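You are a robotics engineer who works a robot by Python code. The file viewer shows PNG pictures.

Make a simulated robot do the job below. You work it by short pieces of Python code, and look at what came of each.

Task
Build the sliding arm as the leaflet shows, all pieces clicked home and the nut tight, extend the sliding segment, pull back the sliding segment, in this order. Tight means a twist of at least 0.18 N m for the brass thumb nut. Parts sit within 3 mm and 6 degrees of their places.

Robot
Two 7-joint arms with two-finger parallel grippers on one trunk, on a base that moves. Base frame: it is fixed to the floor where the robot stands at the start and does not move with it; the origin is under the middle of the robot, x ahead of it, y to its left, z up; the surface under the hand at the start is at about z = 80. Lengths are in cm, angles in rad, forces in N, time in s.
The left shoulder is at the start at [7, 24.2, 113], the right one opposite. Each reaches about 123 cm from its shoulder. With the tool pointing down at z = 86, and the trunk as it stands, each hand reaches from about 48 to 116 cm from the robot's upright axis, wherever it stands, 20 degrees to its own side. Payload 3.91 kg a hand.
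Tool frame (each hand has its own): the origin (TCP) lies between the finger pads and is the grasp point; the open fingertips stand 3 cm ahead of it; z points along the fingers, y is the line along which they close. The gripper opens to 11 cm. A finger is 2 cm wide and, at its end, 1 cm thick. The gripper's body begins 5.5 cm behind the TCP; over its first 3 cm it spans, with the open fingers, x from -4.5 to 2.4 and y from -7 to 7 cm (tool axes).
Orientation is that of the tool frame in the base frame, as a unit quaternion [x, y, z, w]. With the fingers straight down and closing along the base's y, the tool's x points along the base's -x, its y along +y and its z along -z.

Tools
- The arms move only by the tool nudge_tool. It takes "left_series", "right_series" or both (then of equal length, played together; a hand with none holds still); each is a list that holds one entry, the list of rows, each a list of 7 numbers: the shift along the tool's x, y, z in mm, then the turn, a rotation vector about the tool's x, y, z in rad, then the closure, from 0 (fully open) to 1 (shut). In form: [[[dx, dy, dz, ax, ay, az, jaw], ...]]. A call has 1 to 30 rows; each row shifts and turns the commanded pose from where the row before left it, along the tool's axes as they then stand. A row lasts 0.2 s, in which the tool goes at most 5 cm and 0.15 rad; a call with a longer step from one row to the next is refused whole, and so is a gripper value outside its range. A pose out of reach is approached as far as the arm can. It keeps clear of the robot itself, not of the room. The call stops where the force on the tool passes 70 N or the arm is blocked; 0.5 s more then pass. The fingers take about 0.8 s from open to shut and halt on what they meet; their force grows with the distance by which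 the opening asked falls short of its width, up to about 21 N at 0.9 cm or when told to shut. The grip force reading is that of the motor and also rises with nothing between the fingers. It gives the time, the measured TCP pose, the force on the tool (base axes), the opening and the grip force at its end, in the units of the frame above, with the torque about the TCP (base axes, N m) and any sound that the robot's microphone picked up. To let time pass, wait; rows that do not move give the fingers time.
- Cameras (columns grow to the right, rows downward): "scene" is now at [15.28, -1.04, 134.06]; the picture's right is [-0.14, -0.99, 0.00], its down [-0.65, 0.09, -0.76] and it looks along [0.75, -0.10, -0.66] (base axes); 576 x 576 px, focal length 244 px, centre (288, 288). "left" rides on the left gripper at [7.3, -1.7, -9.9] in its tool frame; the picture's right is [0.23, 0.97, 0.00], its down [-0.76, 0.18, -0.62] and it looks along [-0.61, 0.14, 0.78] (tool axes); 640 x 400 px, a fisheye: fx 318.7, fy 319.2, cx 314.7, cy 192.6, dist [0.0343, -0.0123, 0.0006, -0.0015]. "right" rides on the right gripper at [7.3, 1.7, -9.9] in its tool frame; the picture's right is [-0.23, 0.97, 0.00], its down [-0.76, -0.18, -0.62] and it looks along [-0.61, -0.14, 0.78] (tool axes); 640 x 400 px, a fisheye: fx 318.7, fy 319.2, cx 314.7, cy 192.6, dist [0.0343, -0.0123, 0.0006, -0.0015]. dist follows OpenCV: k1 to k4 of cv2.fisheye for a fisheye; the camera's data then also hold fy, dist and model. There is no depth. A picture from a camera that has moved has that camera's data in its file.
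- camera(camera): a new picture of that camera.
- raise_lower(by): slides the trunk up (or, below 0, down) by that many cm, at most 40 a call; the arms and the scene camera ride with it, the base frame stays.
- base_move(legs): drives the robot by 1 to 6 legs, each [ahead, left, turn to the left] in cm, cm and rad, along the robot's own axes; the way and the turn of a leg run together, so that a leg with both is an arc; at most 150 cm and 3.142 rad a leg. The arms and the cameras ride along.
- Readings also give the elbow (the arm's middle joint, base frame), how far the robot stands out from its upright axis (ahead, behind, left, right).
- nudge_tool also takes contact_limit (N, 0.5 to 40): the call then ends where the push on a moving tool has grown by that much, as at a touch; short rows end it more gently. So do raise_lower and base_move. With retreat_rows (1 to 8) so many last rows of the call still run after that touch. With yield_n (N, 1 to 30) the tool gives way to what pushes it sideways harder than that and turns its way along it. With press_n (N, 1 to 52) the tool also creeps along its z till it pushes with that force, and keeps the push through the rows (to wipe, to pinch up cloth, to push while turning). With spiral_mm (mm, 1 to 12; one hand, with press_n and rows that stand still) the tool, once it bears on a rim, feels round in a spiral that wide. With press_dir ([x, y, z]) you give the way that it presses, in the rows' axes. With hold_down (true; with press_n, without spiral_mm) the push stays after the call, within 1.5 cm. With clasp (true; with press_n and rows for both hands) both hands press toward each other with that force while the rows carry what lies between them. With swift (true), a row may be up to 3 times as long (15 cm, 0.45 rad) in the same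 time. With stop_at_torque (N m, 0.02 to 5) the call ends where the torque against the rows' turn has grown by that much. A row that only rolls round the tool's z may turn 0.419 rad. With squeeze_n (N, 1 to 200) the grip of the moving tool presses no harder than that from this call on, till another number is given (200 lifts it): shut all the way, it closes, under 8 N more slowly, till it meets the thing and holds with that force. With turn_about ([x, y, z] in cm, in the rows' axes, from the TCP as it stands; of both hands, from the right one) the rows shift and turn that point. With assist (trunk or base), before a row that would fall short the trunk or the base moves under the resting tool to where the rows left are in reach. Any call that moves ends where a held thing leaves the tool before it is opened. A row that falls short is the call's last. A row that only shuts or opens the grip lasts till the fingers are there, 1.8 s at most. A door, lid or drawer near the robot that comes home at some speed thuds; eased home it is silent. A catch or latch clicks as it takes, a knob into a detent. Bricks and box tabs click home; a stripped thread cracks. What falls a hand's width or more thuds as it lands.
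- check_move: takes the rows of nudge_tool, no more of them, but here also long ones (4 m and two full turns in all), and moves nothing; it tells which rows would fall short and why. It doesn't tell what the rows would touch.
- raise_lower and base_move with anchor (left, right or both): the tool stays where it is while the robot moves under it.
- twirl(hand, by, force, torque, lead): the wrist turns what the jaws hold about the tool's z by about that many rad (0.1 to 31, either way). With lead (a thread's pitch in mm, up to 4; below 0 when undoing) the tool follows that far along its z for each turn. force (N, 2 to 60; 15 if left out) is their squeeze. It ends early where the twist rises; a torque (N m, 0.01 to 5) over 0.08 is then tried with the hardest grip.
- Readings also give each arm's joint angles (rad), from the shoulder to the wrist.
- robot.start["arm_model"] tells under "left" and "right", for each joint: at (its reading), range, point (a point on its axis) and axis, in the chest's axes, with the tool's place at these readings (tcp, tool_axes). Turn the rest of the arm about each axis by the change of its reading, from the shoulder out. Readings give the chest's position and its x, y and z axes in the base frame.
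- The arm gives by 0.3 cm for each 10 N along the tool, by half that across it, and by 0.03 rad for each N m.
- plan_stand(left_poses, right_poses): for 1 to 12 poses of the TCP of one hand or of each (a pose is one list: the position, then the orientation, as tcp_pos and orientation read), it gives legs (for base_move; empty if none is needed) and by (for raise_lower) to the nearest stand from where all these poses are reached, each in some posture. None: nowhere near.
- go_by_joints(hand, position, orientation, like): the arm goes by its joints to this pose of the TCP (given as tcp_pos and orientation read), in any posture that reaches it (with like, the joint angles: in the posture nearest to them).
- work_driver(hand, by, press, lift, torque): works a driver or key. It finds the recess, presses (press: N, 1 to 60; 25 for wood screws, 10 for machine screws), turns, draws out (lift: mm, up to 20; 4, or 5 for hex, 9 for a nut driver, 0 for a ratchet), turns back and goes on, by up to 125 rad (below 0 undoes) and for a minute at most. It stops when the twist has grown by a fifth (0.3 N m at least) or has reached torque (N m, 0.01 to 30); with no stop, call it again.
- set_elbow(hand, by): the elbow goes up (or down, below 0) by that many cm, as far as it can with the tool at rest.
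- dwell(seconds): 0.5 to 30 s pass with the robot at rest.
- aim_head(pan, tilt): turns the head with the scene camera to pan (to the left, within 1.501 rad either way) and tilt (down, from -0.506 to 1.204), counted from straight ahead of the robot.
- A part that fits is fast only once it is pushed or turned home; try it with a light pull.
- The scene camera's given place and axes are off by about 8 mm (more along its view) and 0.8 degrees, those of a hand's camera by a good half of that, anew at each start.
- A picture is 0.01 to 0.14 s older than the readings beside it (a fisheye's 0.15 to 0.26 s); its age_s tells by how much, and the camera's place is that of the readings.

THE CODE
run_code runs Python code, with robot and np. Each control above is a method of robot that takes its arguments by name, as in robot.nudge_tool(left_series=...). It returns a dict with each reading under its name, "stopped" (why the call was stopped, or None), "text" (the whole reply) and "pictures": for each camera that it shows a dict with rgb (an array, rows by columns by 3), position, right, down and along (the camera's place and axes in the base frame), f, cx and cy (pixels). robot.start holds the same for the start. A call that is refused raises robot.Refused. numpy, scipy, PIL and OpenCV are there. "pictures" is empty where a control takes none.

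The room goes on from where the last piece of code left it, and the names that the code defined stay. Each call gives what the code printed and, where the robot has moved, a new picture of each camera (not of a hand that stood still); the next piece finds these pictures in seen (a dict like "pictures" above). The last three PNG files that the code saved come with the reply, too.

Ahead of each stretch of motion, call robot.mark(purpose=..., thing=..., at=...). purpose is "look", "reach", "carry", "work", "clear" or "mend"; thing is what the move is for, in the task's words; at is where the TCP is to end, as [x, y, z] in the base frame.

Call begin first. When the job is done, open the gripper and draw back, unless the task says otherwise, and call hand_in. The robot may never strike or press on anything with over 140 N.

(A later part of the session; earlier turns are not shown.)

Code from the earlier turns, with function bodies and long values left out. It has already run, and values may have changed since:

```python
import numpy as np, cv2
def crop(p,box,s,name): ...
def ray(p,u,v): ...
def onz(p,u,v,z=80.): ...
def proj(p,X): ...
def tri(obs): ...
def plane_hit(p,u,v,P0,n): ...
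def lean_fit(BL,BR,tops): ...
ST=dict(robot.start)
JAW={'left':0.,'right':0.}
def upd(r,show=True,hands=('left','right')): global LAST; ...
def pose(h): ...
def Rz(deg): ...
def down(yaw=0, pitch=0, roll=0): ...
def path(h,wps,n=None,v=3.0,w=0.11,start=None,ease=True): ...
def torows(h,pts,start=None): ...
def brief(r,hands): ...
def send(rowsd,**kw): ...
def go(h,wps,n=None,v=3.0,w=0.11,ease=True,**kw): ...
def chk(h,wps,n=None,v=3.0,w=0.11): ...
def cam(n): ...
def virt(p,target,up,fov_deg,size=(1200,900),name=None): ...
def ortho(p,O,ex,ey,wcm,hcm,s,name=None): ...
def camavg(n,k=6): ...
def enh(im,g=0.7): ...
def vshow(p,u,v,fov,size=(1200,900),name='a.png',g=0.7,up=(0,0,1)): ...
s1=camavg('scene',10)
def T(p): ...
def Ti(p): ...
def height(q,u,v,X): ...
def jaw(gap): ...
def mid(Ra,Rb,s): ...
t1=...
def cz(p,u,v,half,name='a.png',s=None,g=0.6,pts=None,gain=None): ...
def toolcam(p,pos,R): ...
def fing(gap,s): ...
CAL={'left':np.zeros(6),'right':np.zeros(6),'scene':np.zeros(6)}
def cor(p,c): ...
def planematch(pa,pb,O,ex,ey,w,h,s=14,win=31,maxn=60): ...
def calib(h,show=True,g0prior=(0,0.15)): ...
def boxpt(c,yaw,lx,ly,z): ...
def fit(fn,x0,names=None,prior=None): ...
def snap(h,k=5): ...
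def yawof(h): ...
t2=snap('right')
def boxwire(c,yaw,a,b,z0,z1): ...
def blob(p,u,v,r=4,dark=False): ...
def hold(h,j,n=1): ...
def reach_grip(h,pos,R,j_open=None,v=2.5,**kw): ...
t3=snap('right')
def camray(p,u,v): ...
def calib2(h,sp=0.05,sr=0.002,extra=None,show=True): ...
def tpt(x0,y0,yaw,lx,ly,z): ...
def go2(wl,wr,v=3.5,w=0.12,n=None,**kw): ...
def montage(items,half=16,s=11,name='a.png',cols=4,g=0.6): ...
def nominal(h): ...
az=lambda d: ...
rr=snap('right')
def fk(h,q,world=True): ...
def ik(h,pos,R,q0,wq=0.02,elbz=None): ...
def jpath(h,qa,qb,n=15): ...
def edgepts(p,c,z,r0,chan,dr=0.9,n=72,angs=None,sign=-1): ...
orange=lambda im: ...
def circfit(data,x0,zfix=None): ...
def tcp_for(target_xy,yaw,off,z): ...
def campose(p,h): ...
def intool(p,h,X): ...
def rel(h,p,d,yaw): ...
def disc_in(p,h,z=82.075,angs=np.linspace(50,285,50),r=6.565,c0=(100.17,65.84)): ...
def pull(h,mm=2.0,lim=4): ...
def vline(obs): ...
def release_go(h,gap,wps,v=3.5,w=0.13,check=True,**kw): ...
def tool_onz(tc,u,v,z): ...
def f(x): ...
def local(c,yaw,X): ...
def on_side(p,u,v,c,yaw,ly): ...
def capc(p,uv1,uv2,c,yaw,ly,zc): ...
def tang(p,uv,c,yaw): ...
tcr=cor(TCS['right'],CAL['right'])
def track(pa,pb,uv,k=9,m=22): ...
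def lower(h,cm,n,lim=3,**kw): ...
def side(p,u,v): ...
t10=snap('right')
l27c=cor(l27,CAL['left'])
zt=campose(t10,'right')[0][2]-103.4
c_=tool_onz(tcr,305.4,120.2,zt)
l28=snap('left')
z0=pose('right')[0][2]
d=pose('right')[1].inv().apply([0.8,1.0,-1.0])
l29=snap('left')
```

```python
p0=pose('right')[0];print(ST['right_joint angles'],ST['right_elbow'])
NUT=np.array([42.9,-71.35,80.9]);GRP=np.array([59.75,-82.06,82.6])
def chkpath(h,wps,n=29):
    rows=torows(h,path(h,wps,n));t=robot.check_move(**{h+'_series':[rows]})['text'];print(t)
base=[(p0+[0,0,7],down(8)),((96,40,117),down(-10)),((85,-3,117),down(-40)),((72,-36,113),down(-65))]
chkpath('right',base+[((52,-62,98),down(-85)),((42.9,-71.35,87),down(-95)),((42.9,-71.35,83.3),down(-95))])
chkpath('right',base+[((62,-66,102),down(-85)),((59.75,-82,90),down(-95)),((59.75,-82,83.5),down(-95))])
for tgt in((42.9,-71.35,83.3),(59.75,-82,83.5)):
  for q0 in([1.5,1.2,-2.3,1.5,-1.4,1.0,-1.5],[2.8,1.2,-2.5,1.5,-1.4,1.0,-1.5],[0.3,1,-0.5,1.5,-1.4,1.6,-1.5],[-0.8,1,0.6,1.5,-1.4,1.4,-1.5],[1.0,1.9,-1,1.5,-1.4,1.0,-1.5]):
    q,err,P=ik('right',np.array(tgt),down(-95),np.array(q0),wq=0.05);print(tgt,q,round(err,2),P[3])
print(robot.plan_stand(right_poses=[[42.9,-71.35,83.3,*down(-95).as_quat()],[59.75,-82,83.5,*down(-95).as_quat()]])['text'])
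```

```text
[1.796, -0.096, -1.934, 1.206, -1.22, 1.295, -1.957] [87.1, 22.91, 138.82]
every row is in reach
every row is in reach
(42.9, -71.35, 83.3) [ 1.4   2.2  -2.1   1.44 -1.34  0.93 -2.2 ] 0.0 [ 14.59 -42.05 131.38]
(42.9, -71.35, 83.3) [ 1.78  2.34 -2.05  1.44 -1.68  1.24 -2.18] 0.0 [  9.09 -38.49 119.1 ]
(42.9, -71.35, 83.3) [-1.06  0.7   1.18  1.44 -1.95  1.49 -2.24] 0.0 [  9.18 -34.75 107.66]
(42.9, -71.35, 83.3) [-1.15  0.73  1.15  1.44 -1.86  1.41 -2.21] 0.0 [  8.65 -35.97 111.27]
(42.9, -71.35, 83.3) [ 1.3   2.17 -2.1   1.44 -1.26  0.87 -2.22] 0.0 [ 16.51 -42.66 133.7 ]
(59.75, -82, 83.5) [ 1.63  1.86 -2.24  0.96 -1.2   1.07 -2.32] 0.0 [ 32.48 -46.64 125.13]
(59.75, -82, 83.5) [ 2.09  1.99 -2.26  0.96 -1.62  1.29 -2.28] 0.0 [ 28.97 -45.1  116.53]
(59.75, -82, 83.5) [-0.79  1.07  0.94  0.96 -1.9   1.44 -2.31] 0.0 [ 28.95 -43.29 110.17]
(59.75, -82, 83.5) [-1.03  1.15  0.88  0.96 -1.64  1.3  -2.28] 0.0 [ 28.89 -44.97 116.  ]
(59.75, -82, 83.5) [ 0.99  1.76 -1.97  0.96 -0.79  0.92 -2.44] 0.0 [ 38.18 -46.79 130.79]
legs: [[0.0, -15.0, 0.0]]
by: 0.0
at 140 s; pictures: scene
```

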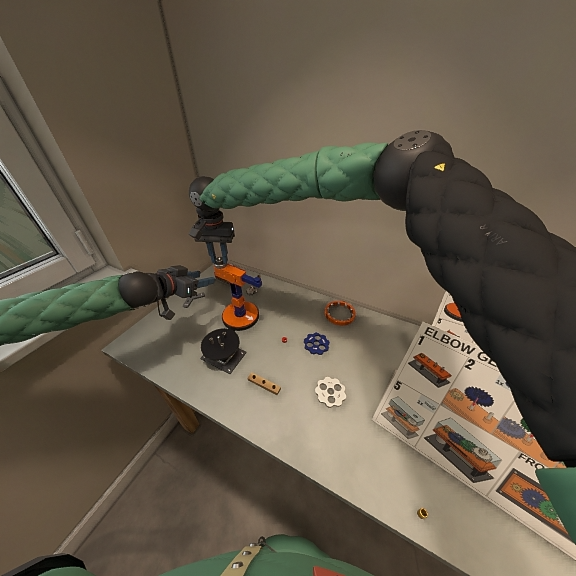

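```python
t1c,t2c,t3c=[cor(p,CAL['right']) for p in(t1,t2,t3)]
print('cover far corner',tri([(t1c,478,110),(t2c,540,118),(t3c,609,184)]))
print('cover near corner',tri([(t1c,407,127),(t2c,434.5,145)]))
print('deck near corner',tri([(t2c,411.5,109),(t3c,442.5,162)]),'deck far corner',tri([(t2c,503,87),(t3c,556,130)]))
for uv in[(427,188),(415,130)]: print('deck edge',onz(t2c,*uv,85.3))
print('plate',onz(t2c,380.5,82,80.4),onz(t2c,392,138,80.4),onz(t3c,399,116,80.4),onz(t3c,420,222,80.4))
print('nut',tri([(t1c,370.8,206.8),(t2c,375.5,236)]),onz(t1c,370.8,206.8,80.9),np.linalg.norm(onz(t1c,359.5,205,80.8)-onz(t1c,381.7,205,80.8)))
q=virt(s1,np.array(s1['position'])+ray(s1,505,335),(0,0,1),16,(1300,1100))
for n,uv,z in [('cover NL',(400,490),88.8),('cover NR',(897,130),88.8),('deck NR',(895,293),85.3),('deck NL',(395,625),85.3),('nut',(1013,558),80.9)]: print(n,onz(q,*uv,z))
cz(t1,440,170,(90,75),'a.png');cz(rr,50,210,(45,50),'b.png')
```

```text
cover far corner (array([ 56.28, -60.51,  88.23]), [array([0.4, 1.3]), array([-1. , -2.2]), array([0.5, 0.5])])
cover near corner (array([ 50.45, -58.56,  88.94]), [array([-1.6,  2. ]), array([ 2.5, -3. ])])
deck near corner (array([ 50.25, -59.38,  83.56]), [array([-0.5,  0.3]), array([ 0.7, -0.4])]) deck far corner (array([ 56.58, -61.05,  83.36]), [array([ 0.2, -0.3]), array([-0.3,  0.4])])
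deck edge [ 48.93 -64.26  85.3 ]
deck edge [ 49.85 -59.76  85.3 ]
plate [ 49.37 -58.12  80.4 ] [ 48.12 -62.59  80.4 ] [ 49.32 -57.85  80.4 ] [ 47.37 -65.93  80.4 ]
nut (array([ 43.13, -69.64,  82.41]), [array([-1.4,  0. ]), array([ 1.8, -0. ])]) [ 42.88 -71.06  80.9 ] 2.705425069681359
cover NL [ 48.46 -55.82  88.8 ]
cover NR [ 45.94 -70.4   88.8 ]
deck NR [ 45.75 -70.17  85.3 ]
deck NL [ 49.06 -56.45  85.3 ]
nut [ 42.45 -68.84  80.9 ]
at 140 s; pictures: a.png, b.png
```

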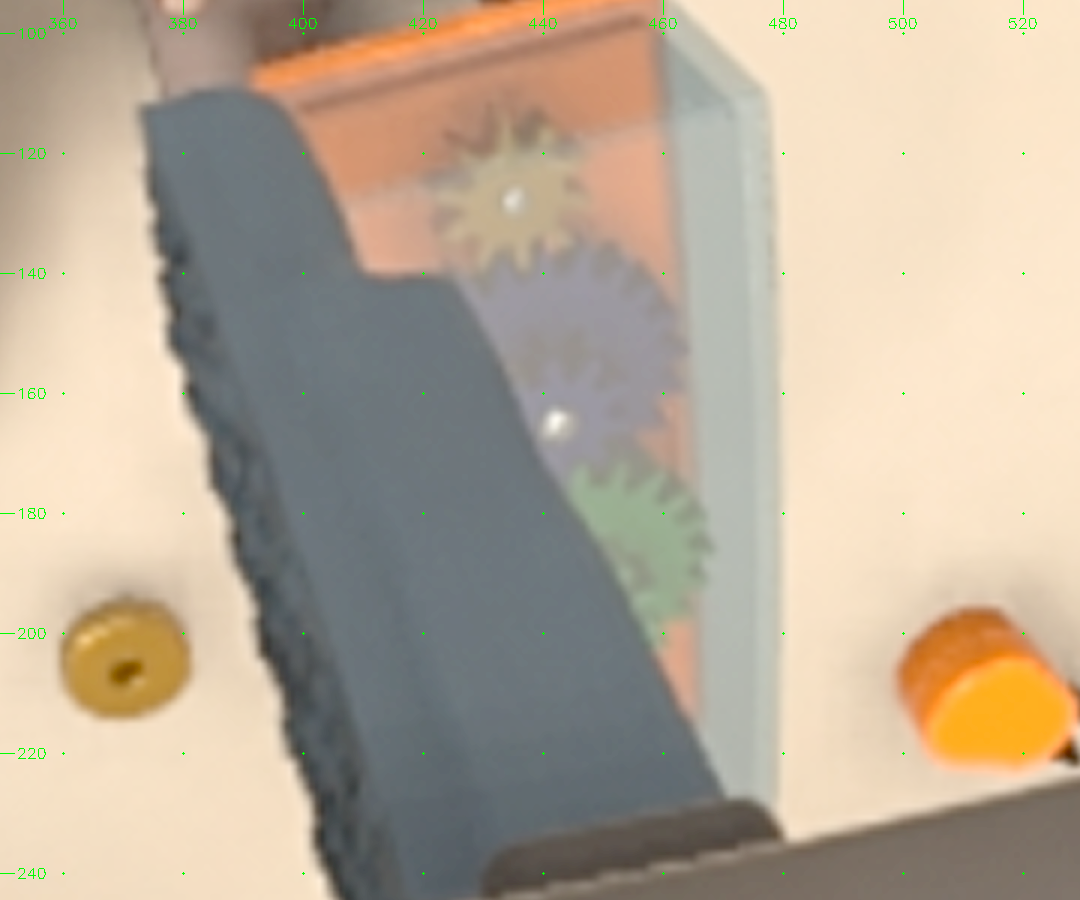

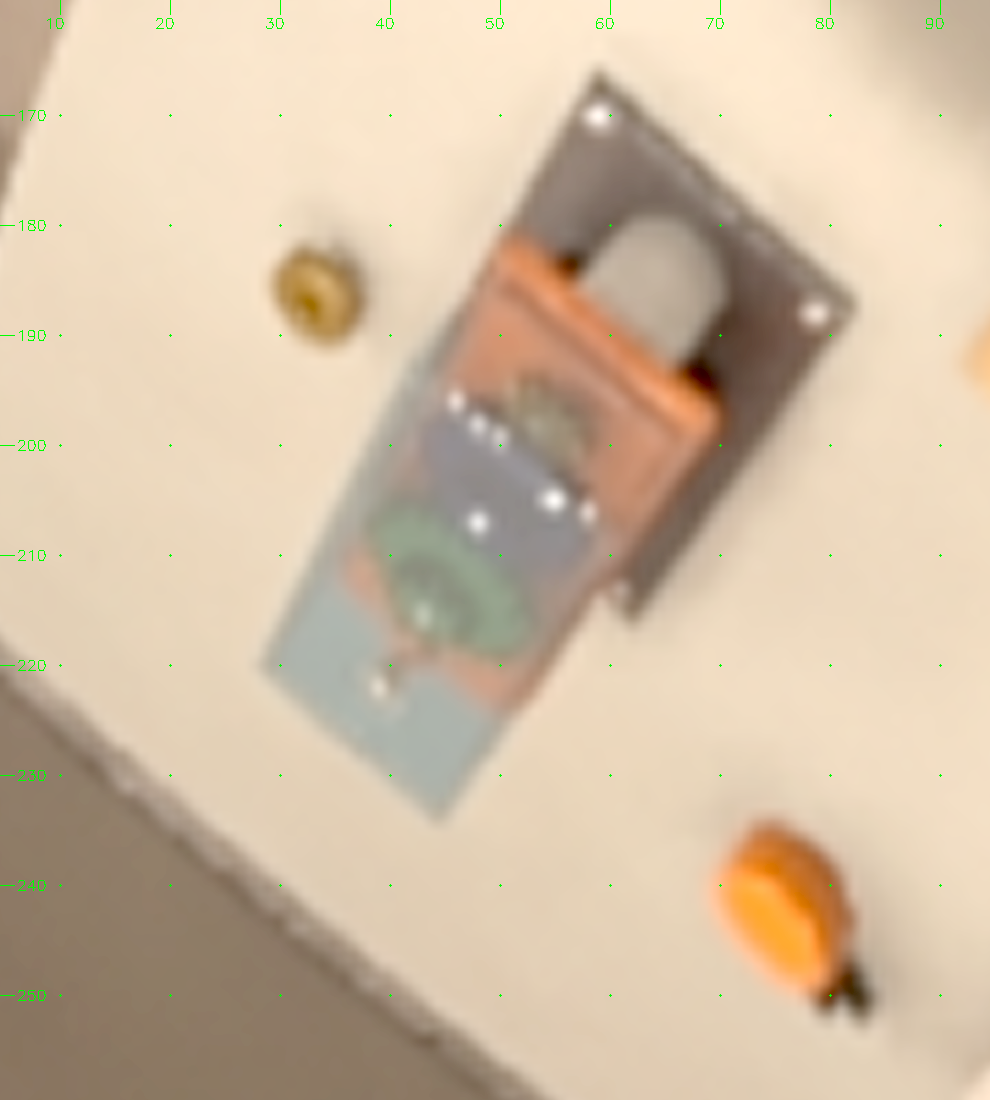

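```python
rrc=cor(rr,CAL['right'])
print('cover end',onz(rrc,28,220,88.2),onz(rrc,44.5,234.5,88.2),'nut',onz(rrc,32.8,186.8,80.9),'gripper',onz(rrc,75,244,82.6),onz(rrc,81.5,251.5,82))
print('cyc leaflet foot',onz(t1c,553,210,80.3),onz(t1c,571,100,80.3))
p0=pose('right')[0]
out=[(p0+[0,0,7],down(5)),((96,40,117),down(-30)),((85,-3,117),down(-80)),((70,-36,113),down(-128)),((50,-61,100),down(-172)),((43.3,-70.5,92),down(-193.5)),((42.9,-71.2,88.5),down(-193.5))]
back=[((42.9,-71.2,83.2),down(-193.5)),((43,-70.8,93),down(-193)),((52,-59,103),down(-168)),((70,-36,114),down(-130)),((85,-3,117),down(-90)),((96,40,117),down(-45)),((101.5,70.8,113),down(-17))]
pts=path('right',out+back,30);rows=torows('right',pts)
print(sum(np.linalg.norm(r_[:3]) for r_ in rows)/10,sum(np.linalg.norm(r_[3:6]) for r_ in rows))
print(robot.check_move(right_series=[rows])['text'])
```

```text
cover end [ 46.49 -74.56  88.2 ] [ 52.13 -76.22  88.2 ] nut [ 42.81 -71.24  80.9 ] gripper [ 59.79 -81.94  82.6 ] [ 62.17 -84.98  82.  ]
cyc leaflet foot [ 66.65 -88.21  80.3 ] [ 70.84 -70.36  80.3 ]
343.3054271720801 6.637951640781975
every row is in reach
at 140 s; pictures: scene
```

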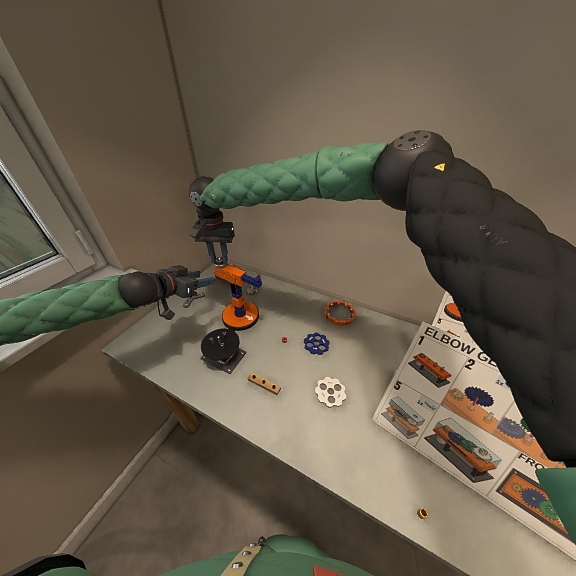

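```python
def play(h,pts,pre=(),post=(),**kw):
    """send a list of absolute poses in chunks, each chunk re-based on the measured pose"""
    r=None;k=int(np.ceil((len(pts)+len(pre)+len(post))/30));size=int(np.ceil(len(pts)/k))
    for i in range(0,len(pts),size):
        rows=(list(pre) if i==0 else [])+torows(h,pts[i:i+size])+(list(post) if i+size>=len(pts) else [])
        r=send({h:rows},**kw);print(ST[h+'_joint angles'],ST[h+'_elbow'],ST['chest position'])
        if r['stopped'] or 'out of reach' in r['text']: break
    return r
robot.mark(purpose="reach",thing="brass thumb nut",at=[42.9,-71.2,83.2])
JAW['right']=jaw(4.4)
pts=path('right',out,None,4.2,0.125);print(len(pts))
r=play('right',pts,pre=hold('right',jaw(4.4),1),post=hold('right',jaw(4.4),2))
print(yawof('right'),pose('left')[0])
t11=snap('right');t11c=cor(t11,CAL['right'])
cz(t11,*proj(t11c,NUT),34,'a.png',g=0.7)
```

```text
43
Traceback (most recent call last):
  File "code100", line 13, in <module>
    r=play('right',pts,pre=hold('right',jaw(4.4),1),post=hold('right',jaw(4.4),2))
  File "code100", line 7, in play
    r=send({h:rows},**kw);print(ST[h+'_joint angles'],ST[h+'_elbow'],ST['chest position'])
  File "code4", line 53, in send
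    r=robot.nudge_tool(**{h+'_series':[rows] for h,rows in rowsd.items()},**kw)
Refused: row 8 steps farther than a row can; nothing moved
at 140 s; pictures: scene
```

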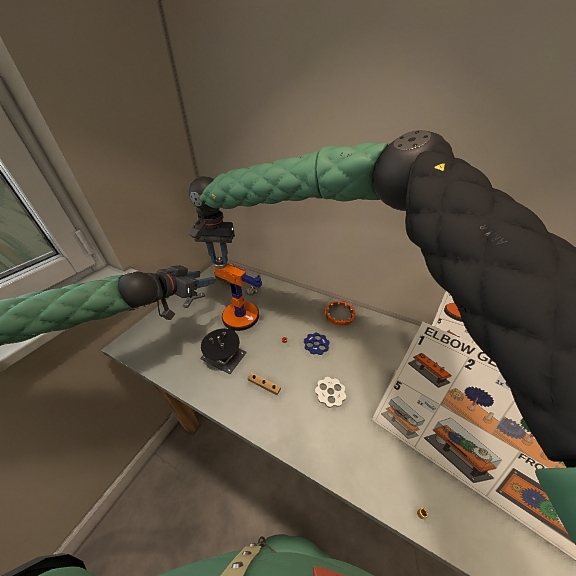

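```python
def safepath(h,wps,v,w):
    for _ in range(12):
        pts=path(h,wps,None,v,w);rows=np.array(torows(h,pts))
        if np.linalg.norm(rows[:,:3],axis=1).max()<46 and np.linalg.norm(rows[:,3:6],axis=1).max()<0.14: return pts
        v*=0.95;w*=0.97
    raise ValueError('path')
JAW['right']=jaw(4.4)
pts=safepath('right',out,4.0,0.125);print(len(pts))
r=play('right',pts,pre=hold('right',jaw(4.4),1),post=hold('right',jaw(4.4),2))
print(yawof('right'),pose('left')[0])
t11=snap('right');t11c=cor(t11,CAL['right'])
cz(t11,*proj(t11c,NUT),34,'a.png',g=0.7)
```

```text
53
t=147.1 stopped=None
 right: pos [83.06, -7.01, 117.31] q [0.685, 0.729, -0.001, 0.001] F [0.2, 0.0, -0.4] T [0.0, 0.0, 0.02] gap 4.43 gf 0.1
  | right joints allow a turn about the tool's z of: [3.665, -2.269]
[2.262, 1.51, -2.082, 2.316, -1.426, 1.674, -0.681] [50.78, -45.28, 130.95] [26.62, 29.7, 128.02]
t=153.5 stopped=None
 right: pos [42.97, -71.39, 88.26] q [0.993, -0.116, -0.002, -0.001] F [-0.1, -0.4, -0.3] T [0.01, -0.01, 0.03] gap 4.43 gf 0.1
  | right joints allow a turn about the tool's z of: [3.84, -2.443]
[1.862, 2.4, -1.918, 1.508, -1.78, 1.415, -0.456] [7.07, -37.34, 116.01] [26.16, 29.49, 127.92]
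(np.float64(166.67), array([-0.21,  0.14])) [ 92.69  73.39 102.95]
at 154 s; pictures: scene, right, a.png
```

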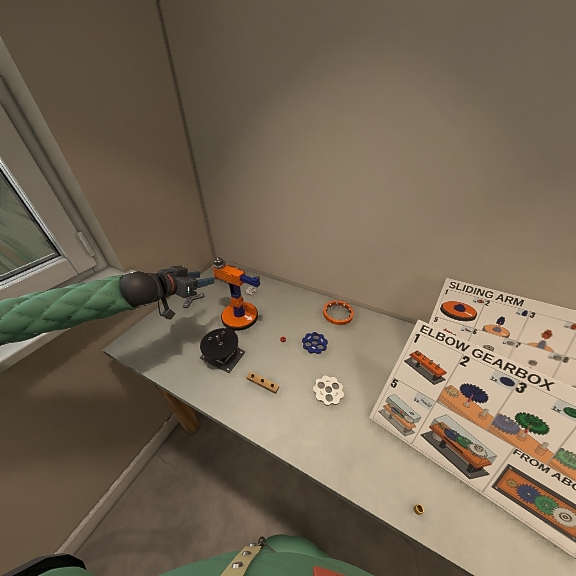

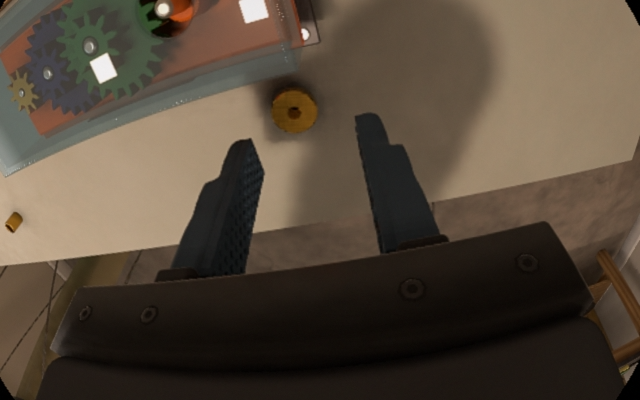

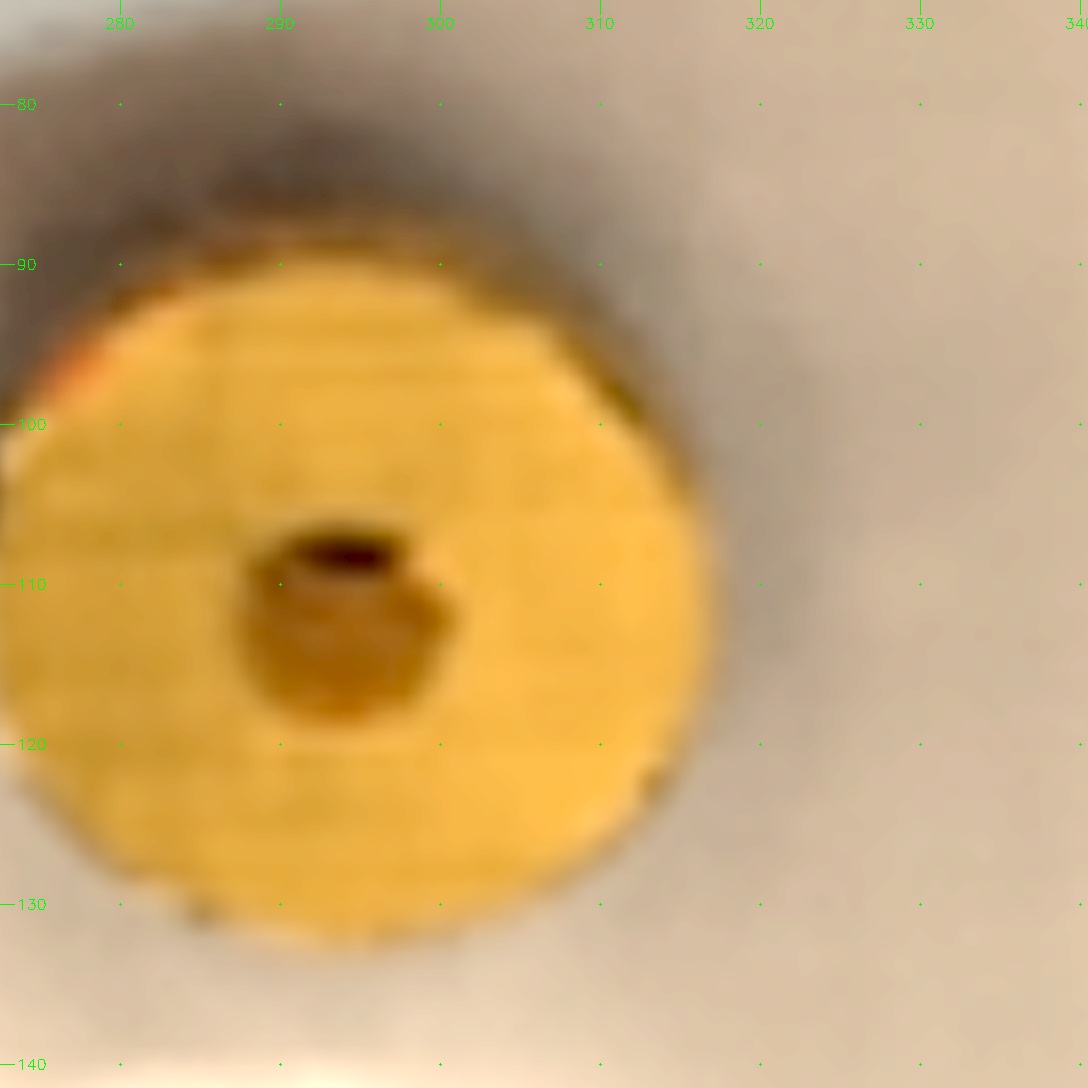

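```python
print(campose(t11,'right')[0])
zt=campose(t11,'right')[0][2]-80.85
c_=tool_onz(tcr,294,112.7,zt);print(c_,[round(np.linalg.norm(tool_onz(tcr,u,v,zt)-c_),2) for u,v in[(317,112),(294,132.7),(294,89.5)]],np.linalg.norm((tool_onz(tcr,294,86,zt+0.8)-c_)[:2]))
a=rel('right',t11,(c_[0],c_[1],0),0);a[2]=83.22
Rn=down(166.6)
r=go('right',[((a[0],a[1],85.2),Rn)],n=3)
rows=torows('right',path('right',[(a,Rn)],n=4))
r=send({'right':rows},contact_limit=5)
t12=snap('right');cz(t12,305,150,55,'a.png',g=0.7);print(campose(t12,'right')[0])
```

```text
[ 42.88 -71.49  88.1 ]
[-0.14 -0.92  7.25] [np.float64(1.31), np.float64(1.3), np.float64(1.41)] 1.3259104723740034
t=154.5 stopped=None
 right: pos [43.13, -70.44, 85.05] q [0.993, -0.116, -0.002, -0.001] F [-0.1, 0.3, 0.0] T [-0.01, 0.01, -0.02] gap 4.43 gf 0.0
  | right joints allow a turn about the tool's z of: [3.665, -2.443]
t=155.8 stopped=None
 right: pos [43.13, -70.59, 83.16] q [0.993, -0.116, 0.002, 0.002] F [-0.2, 0.0, 0.0] T [0.0, -0.02, 0.01] gap 4.43 gf 0.1
  | right joints allow a turn about the tool's z of: [3.665, -2.443]
[ 42.95 -70.59  83.04]
at 156 s; pictures: scene, right, a.png
```

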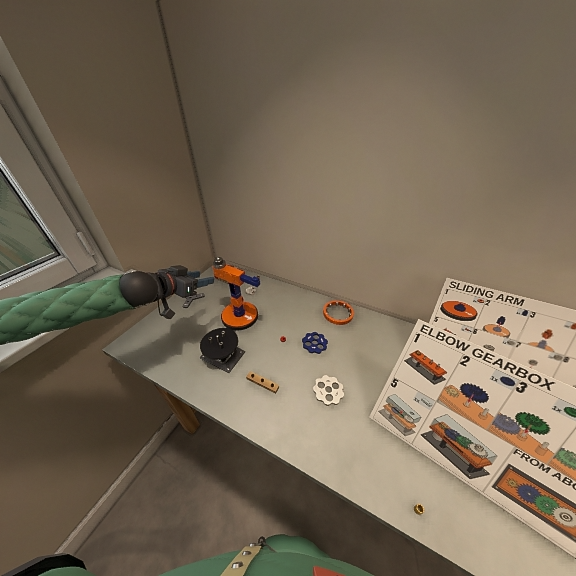

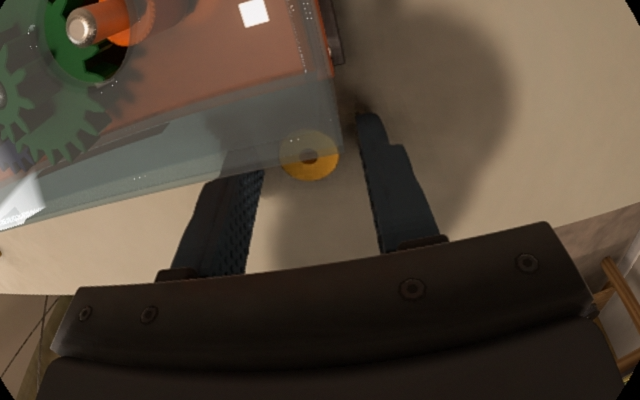

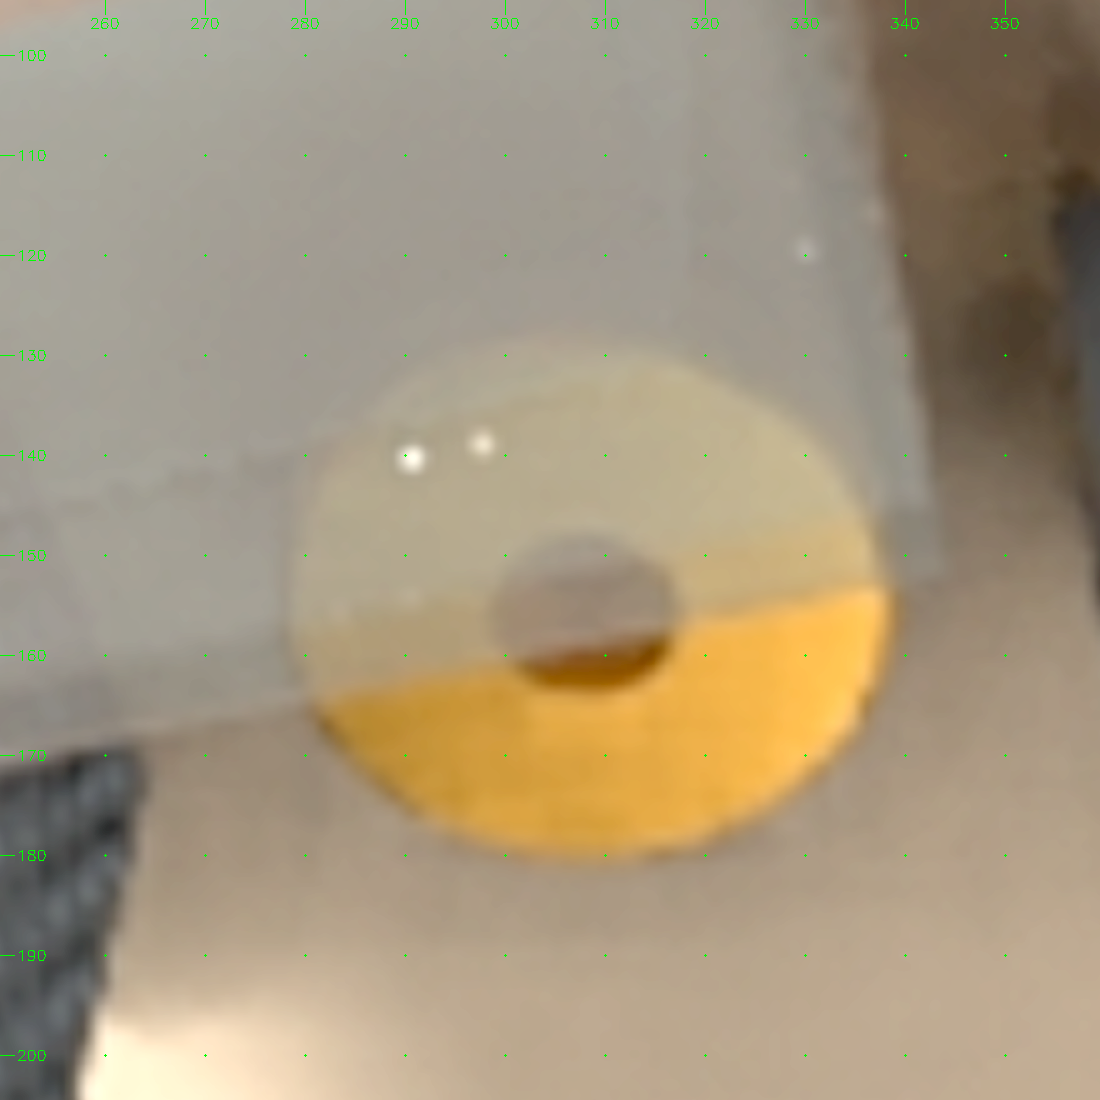

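```python
for zt in(2.1,2.25,2.4):
    c_=tool_onz(tcr,308.4,155.8,zt);print(c_,[round(np.linalg.norm(tool_onz(tcr,u,v,zt)-c_),3) for u,v in[(278,156),(338.7,155),(309,180.4),(308,128.5)]])
c_=tool_onz(tcr,308.4,155.8,2.22)
r=send({'right':[[float(c_[0]*10),0,-1.5,0,0,0,JAW['right']]]+hold('right',1.0,1)})
t13=snap('right');cz(t13,305,150,55,'a.png',g=0.7);print(campose(t13,'right')[0])
```

```text
[0.01 0.04 2.1 ] [np.float64(1.301), np.float64(1.292), np.float64(1.309), np.float64(1.309)]
[-0.09  0.01  2.25] [np.float64(1.318), np.float64(1.308), np.float64(1.327), np.float64(1.326)]
[-0.18 -0.01  2.4 ] [np.float64(1.335), np.float64(1.325), np.float64(1.344), np.float64(1.343)]
t=156.8 stopped=None
 right: pos [42.96, -70.42, 83.44] q [0.993, -0.121, 0.002, 0.001] F [-0.3, 0.1, 0.7] T [0.01, 0.02, -0.03] gap 2.48 gf 20.6
  | right joints allow a turn about the tool's z of: [3.665, -2.443]
[ 42.73 -70.52  83.37]
at 157 s; pictures: scene, right, a.png
```

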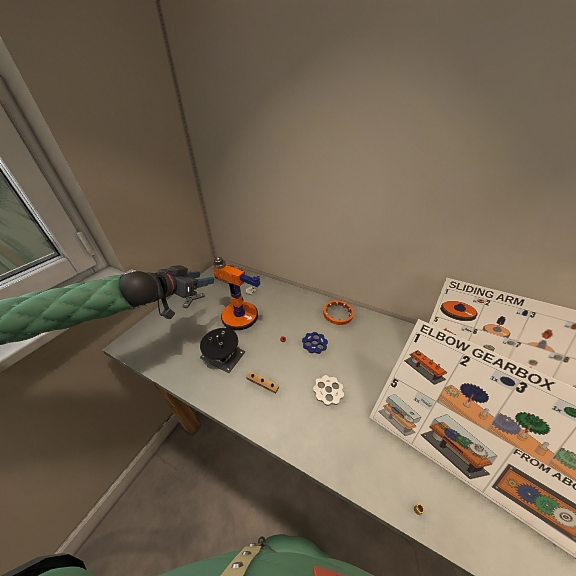

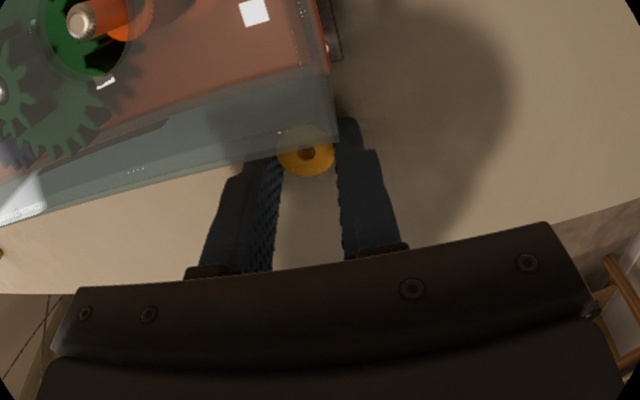

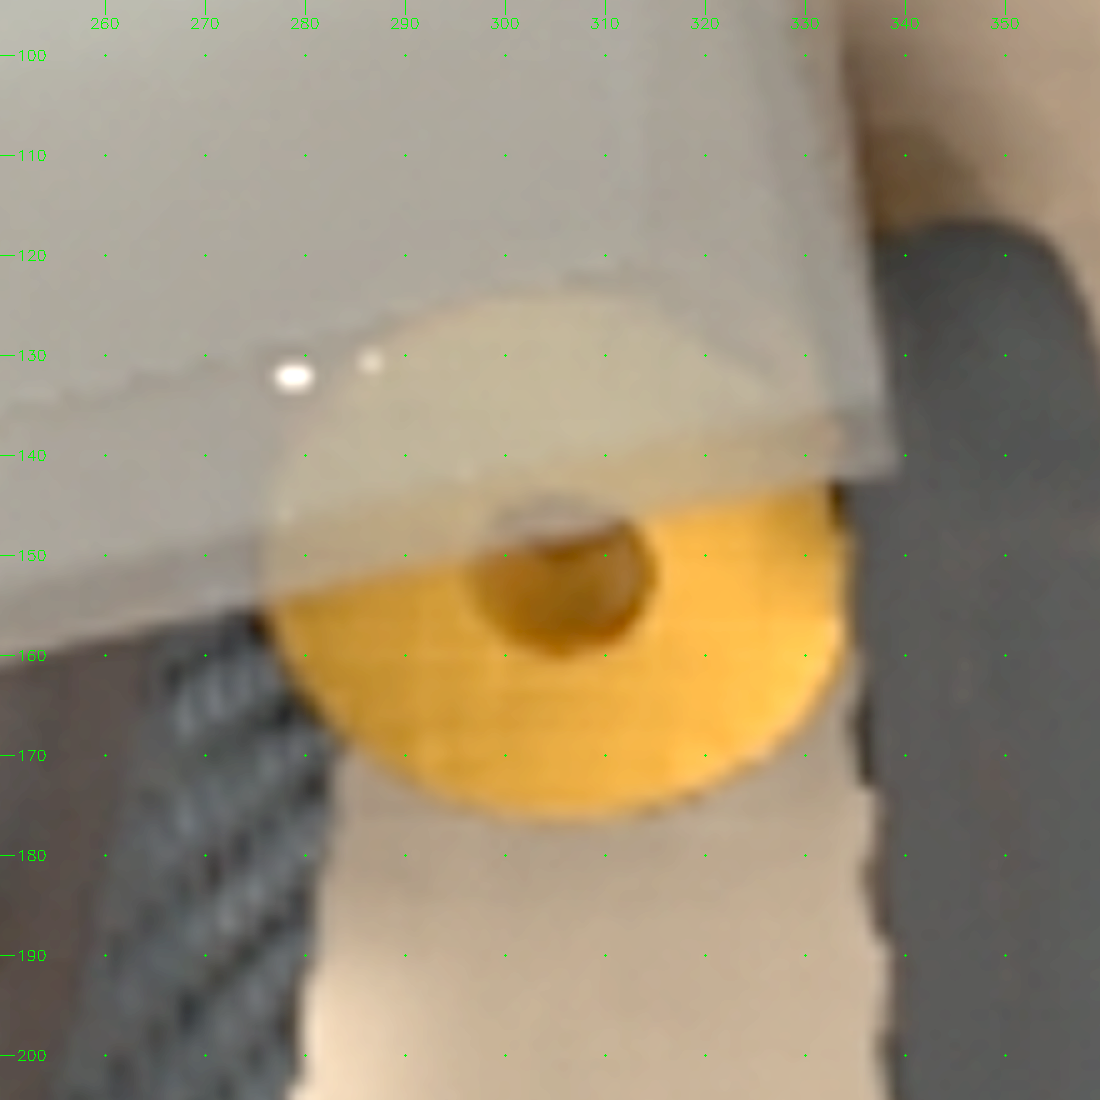

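```python
p0=pose('right')[0]
tg=np.array([101.6,70.8,112.3])
back=[(p0+[-0.3,0,9.5],down(-193)),((52,-59,103),down(-168)),((70,-36,114),down(-130)),((85,-3,117),down(-90)),((96,40,117),down(-45)),((101,66,114.5),down(-20)),(tg,down(-17))]
t=robot.check_move(right_series=[torows('right',path('right',back,30))])['text'];print(t)
if 'every row is in reach' in t:
    robot.mark(purpose="carry",thing="brass thumb nut",at=[101.6,70.8,108.6])
    pts=safepath('right',back,4.0,0.125);print(len(pts))
    r=play('right',pts,post=hold('right',1.0,2))
    print(yawof('right'),pose('left')[0])
    t14=snap('right');t14c=cor(t14,CAL['right']);l30=snap('left');l30c=cor(l30,CAL['left'])
    cz(t14,307,125,60,'a.png',g=0.7);cz(l30,293,215,55,'b.png',g=0.7)
```

```text
every row is in reach
48
t=162.1 stopped=None
 right: pos [81.45, -11.69, 116.73] q [0.767, 0.641, 0.0, -0.001] F [0.5, -0.4, -0.3] T [-0.03, -0.01, -0.01] gap 2.47 gf 20.9
  | right joints allow a turn about the tool's z of: [3.491, -2.443]
[1.656, 1.618, -1.45, 2.314, -1.435, 1.719, -0.536] [45.62, -46.73, 127.81] [26.64, 29.67, 127.36]
t=168.2 stopped=None
 right: pos [101.11, 70.84, 112.36] q [0.145, 0.989, -0.001, 0.001] F [0.2, 0.3, -0.3] T [-0.03, 0.0, 0.04] gap 2.47 gf 20.9
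  | right joints allow a turn about the tool's z of: [4.363, -1.396]
[1.604, -0.054, -1.522, 1.211, -1.567, 1.621, -1.433] [89.06, 21.6, 129.59] [27.0, 30.4, 127.43]
(np.float64(-16.68), array([ 0.1 , -0.13])) [ 92.66  73.68 102.93]
at 168 s; pictures: scene, right, a.png, b.png
```

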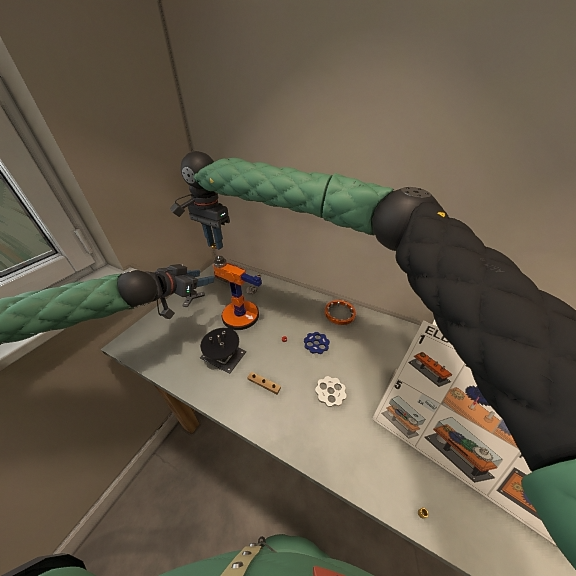

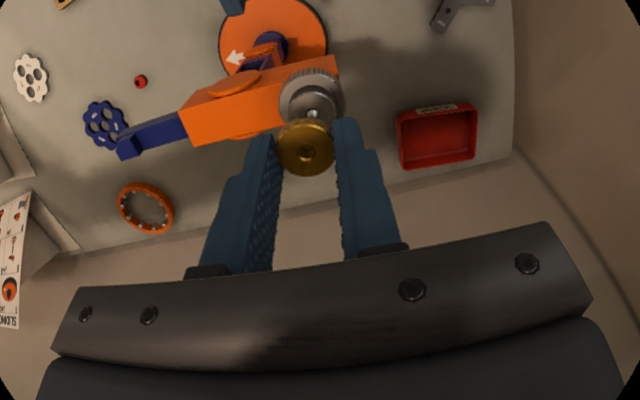

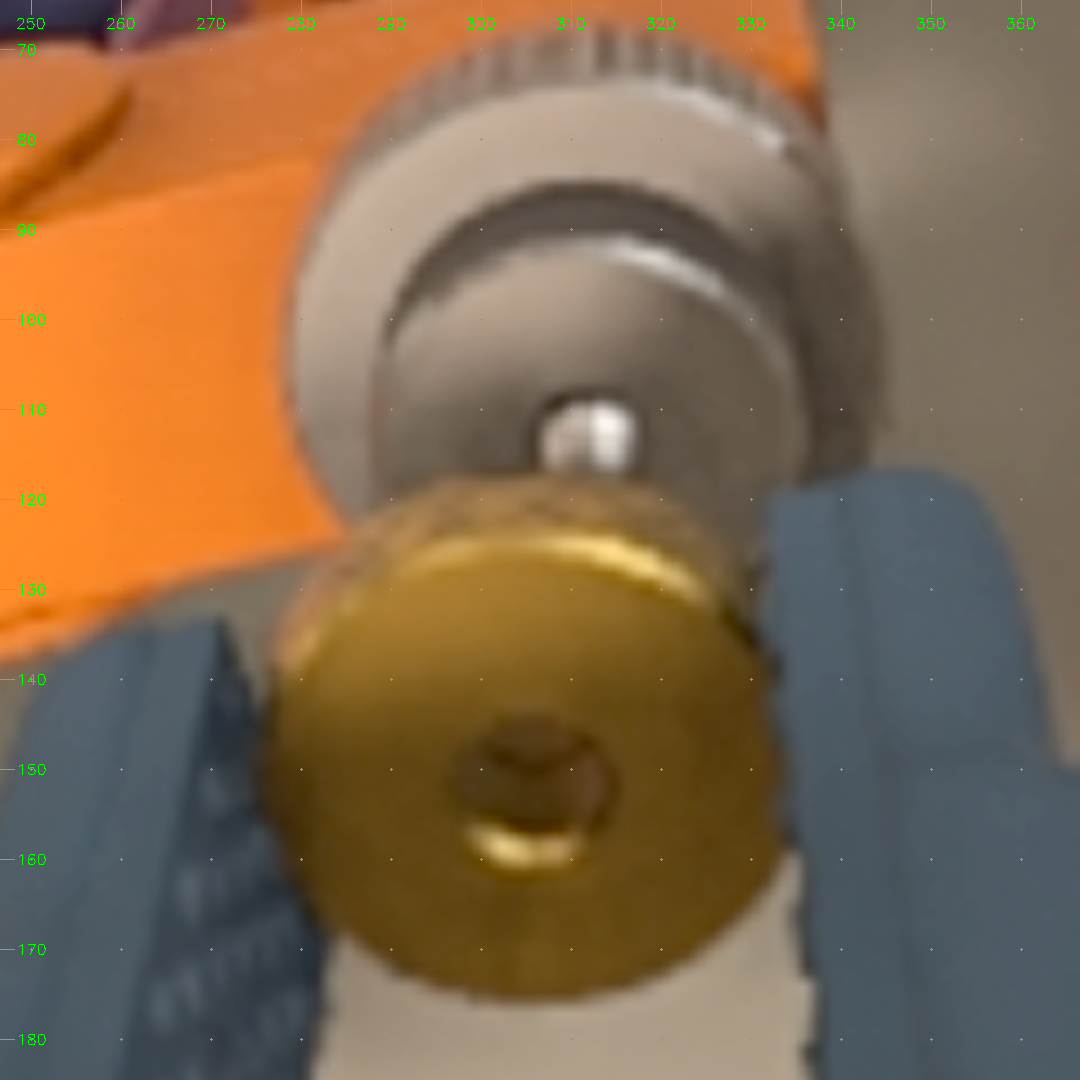

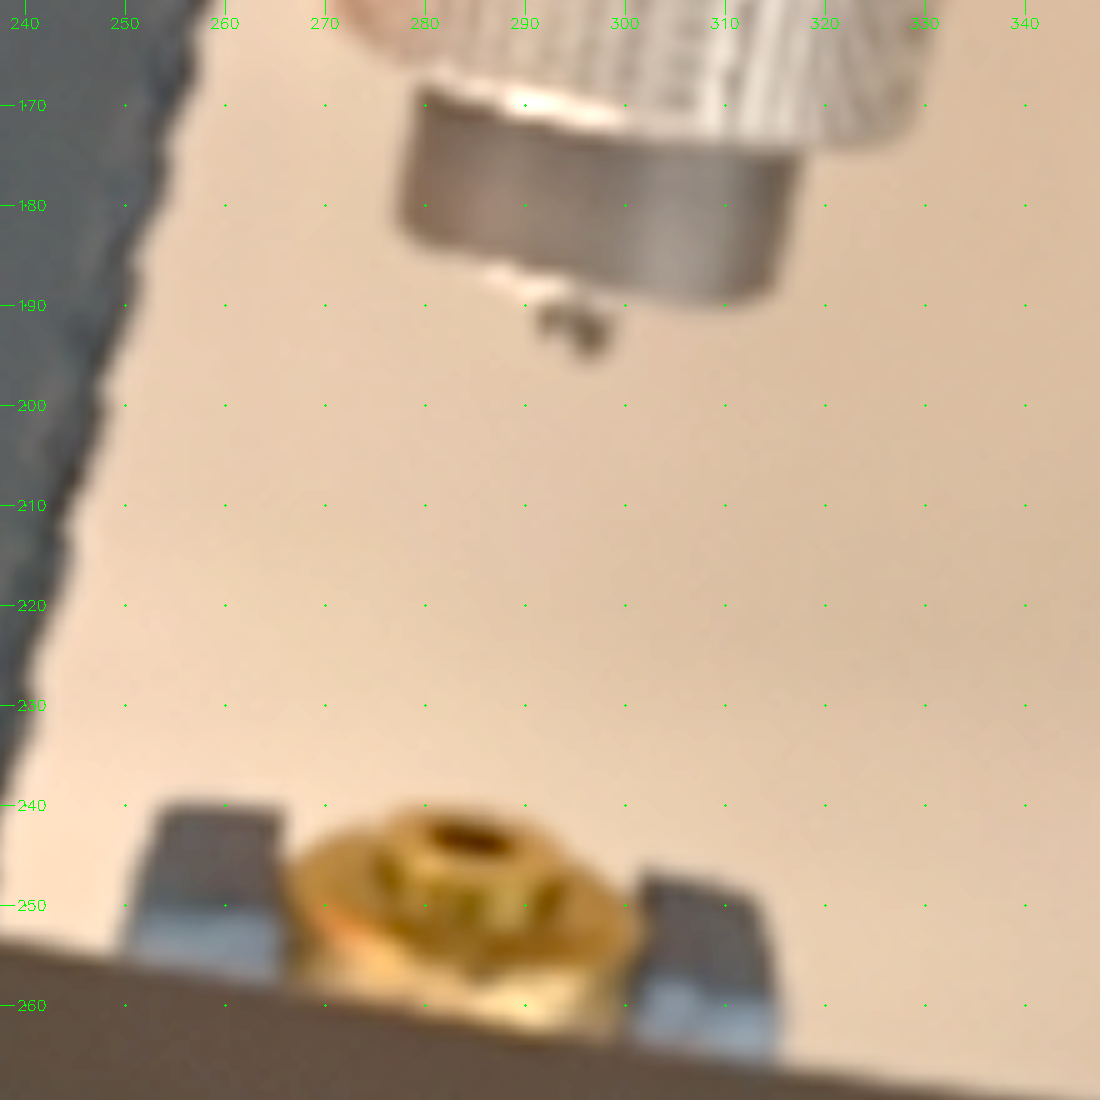

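```python
print(campose(t14,'right')[0])
zt=campose(t14,'right')[0][2]-104.6
c_=tool_onz(tcr,312,114,zt);print('stud',c_,[round(np.linalg.norm(tool_onz(tcr,u,v,zt)-c_),2) for u,v in[(287.5,113),(336.5,113),(311.5,90.5)]])
h_=tool_onz(tcr,305.7,151.7,2.35);print('nut',h_,[round(np.linalg.norm(tool_onz(tcr,u,v,2.35)-h_),2) for u,v in[(275.5,151),(306,176),(305.5,123.5)]])
print('side: tip',side(l30c,294.6,195),'weight',side(l30c,277,182),side(l30c,315,188),'nut',side(l30c,284.5,243.3))
d=c_-h_;a=rel('right',t14,(d[0],d[1]+0.03,0),0);a[2]=pose('right')[0][2]-3.1
print(d,a)
r=send({'right':torows('right',path('right',[(a,down(-17))],n=3))+hold('right',1.0,2)})
t15=snap('right');l31=snap('left');l31c=cor(l31,CAL['left'])
cz(l31,295,198,30,'a.png',g=0.7);cz(t15,307,125,50,'b.png',g=0.7)
```

```text
[100.91  70.86 112.26]
stud [-0.64  0.01  7.66] [np.float64(1.43), np.float64(1.43), np.float64(1.47)]
nut [ 0.08 -0.07  2.35] [np.float64(1.31), np.float64(1.3), np.float64(1.36)]
side: tip [ -0.06  -0.   105.39] weight [  1.34   0.   104.68] [ -1.4   -0.   104.63] nut [  0.01  -0.   109.19]
[-0.72  0.08  5.31] [101.83  70.74 109.26]
t=169.3 stopped=None
 right: pos [101.86, 70.73, 109.33] q [0.145, 0.989, -0.001, 0.001] F [0.3, -0.7, -0.3] T [0.02, -0.03, 0.03] gap 2.47 gf 21.0
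  | right joints allow a turn about the tool's z of: [4.363, -1.396]
at 169 s; pictures: scene, right, a.png, b.png
```

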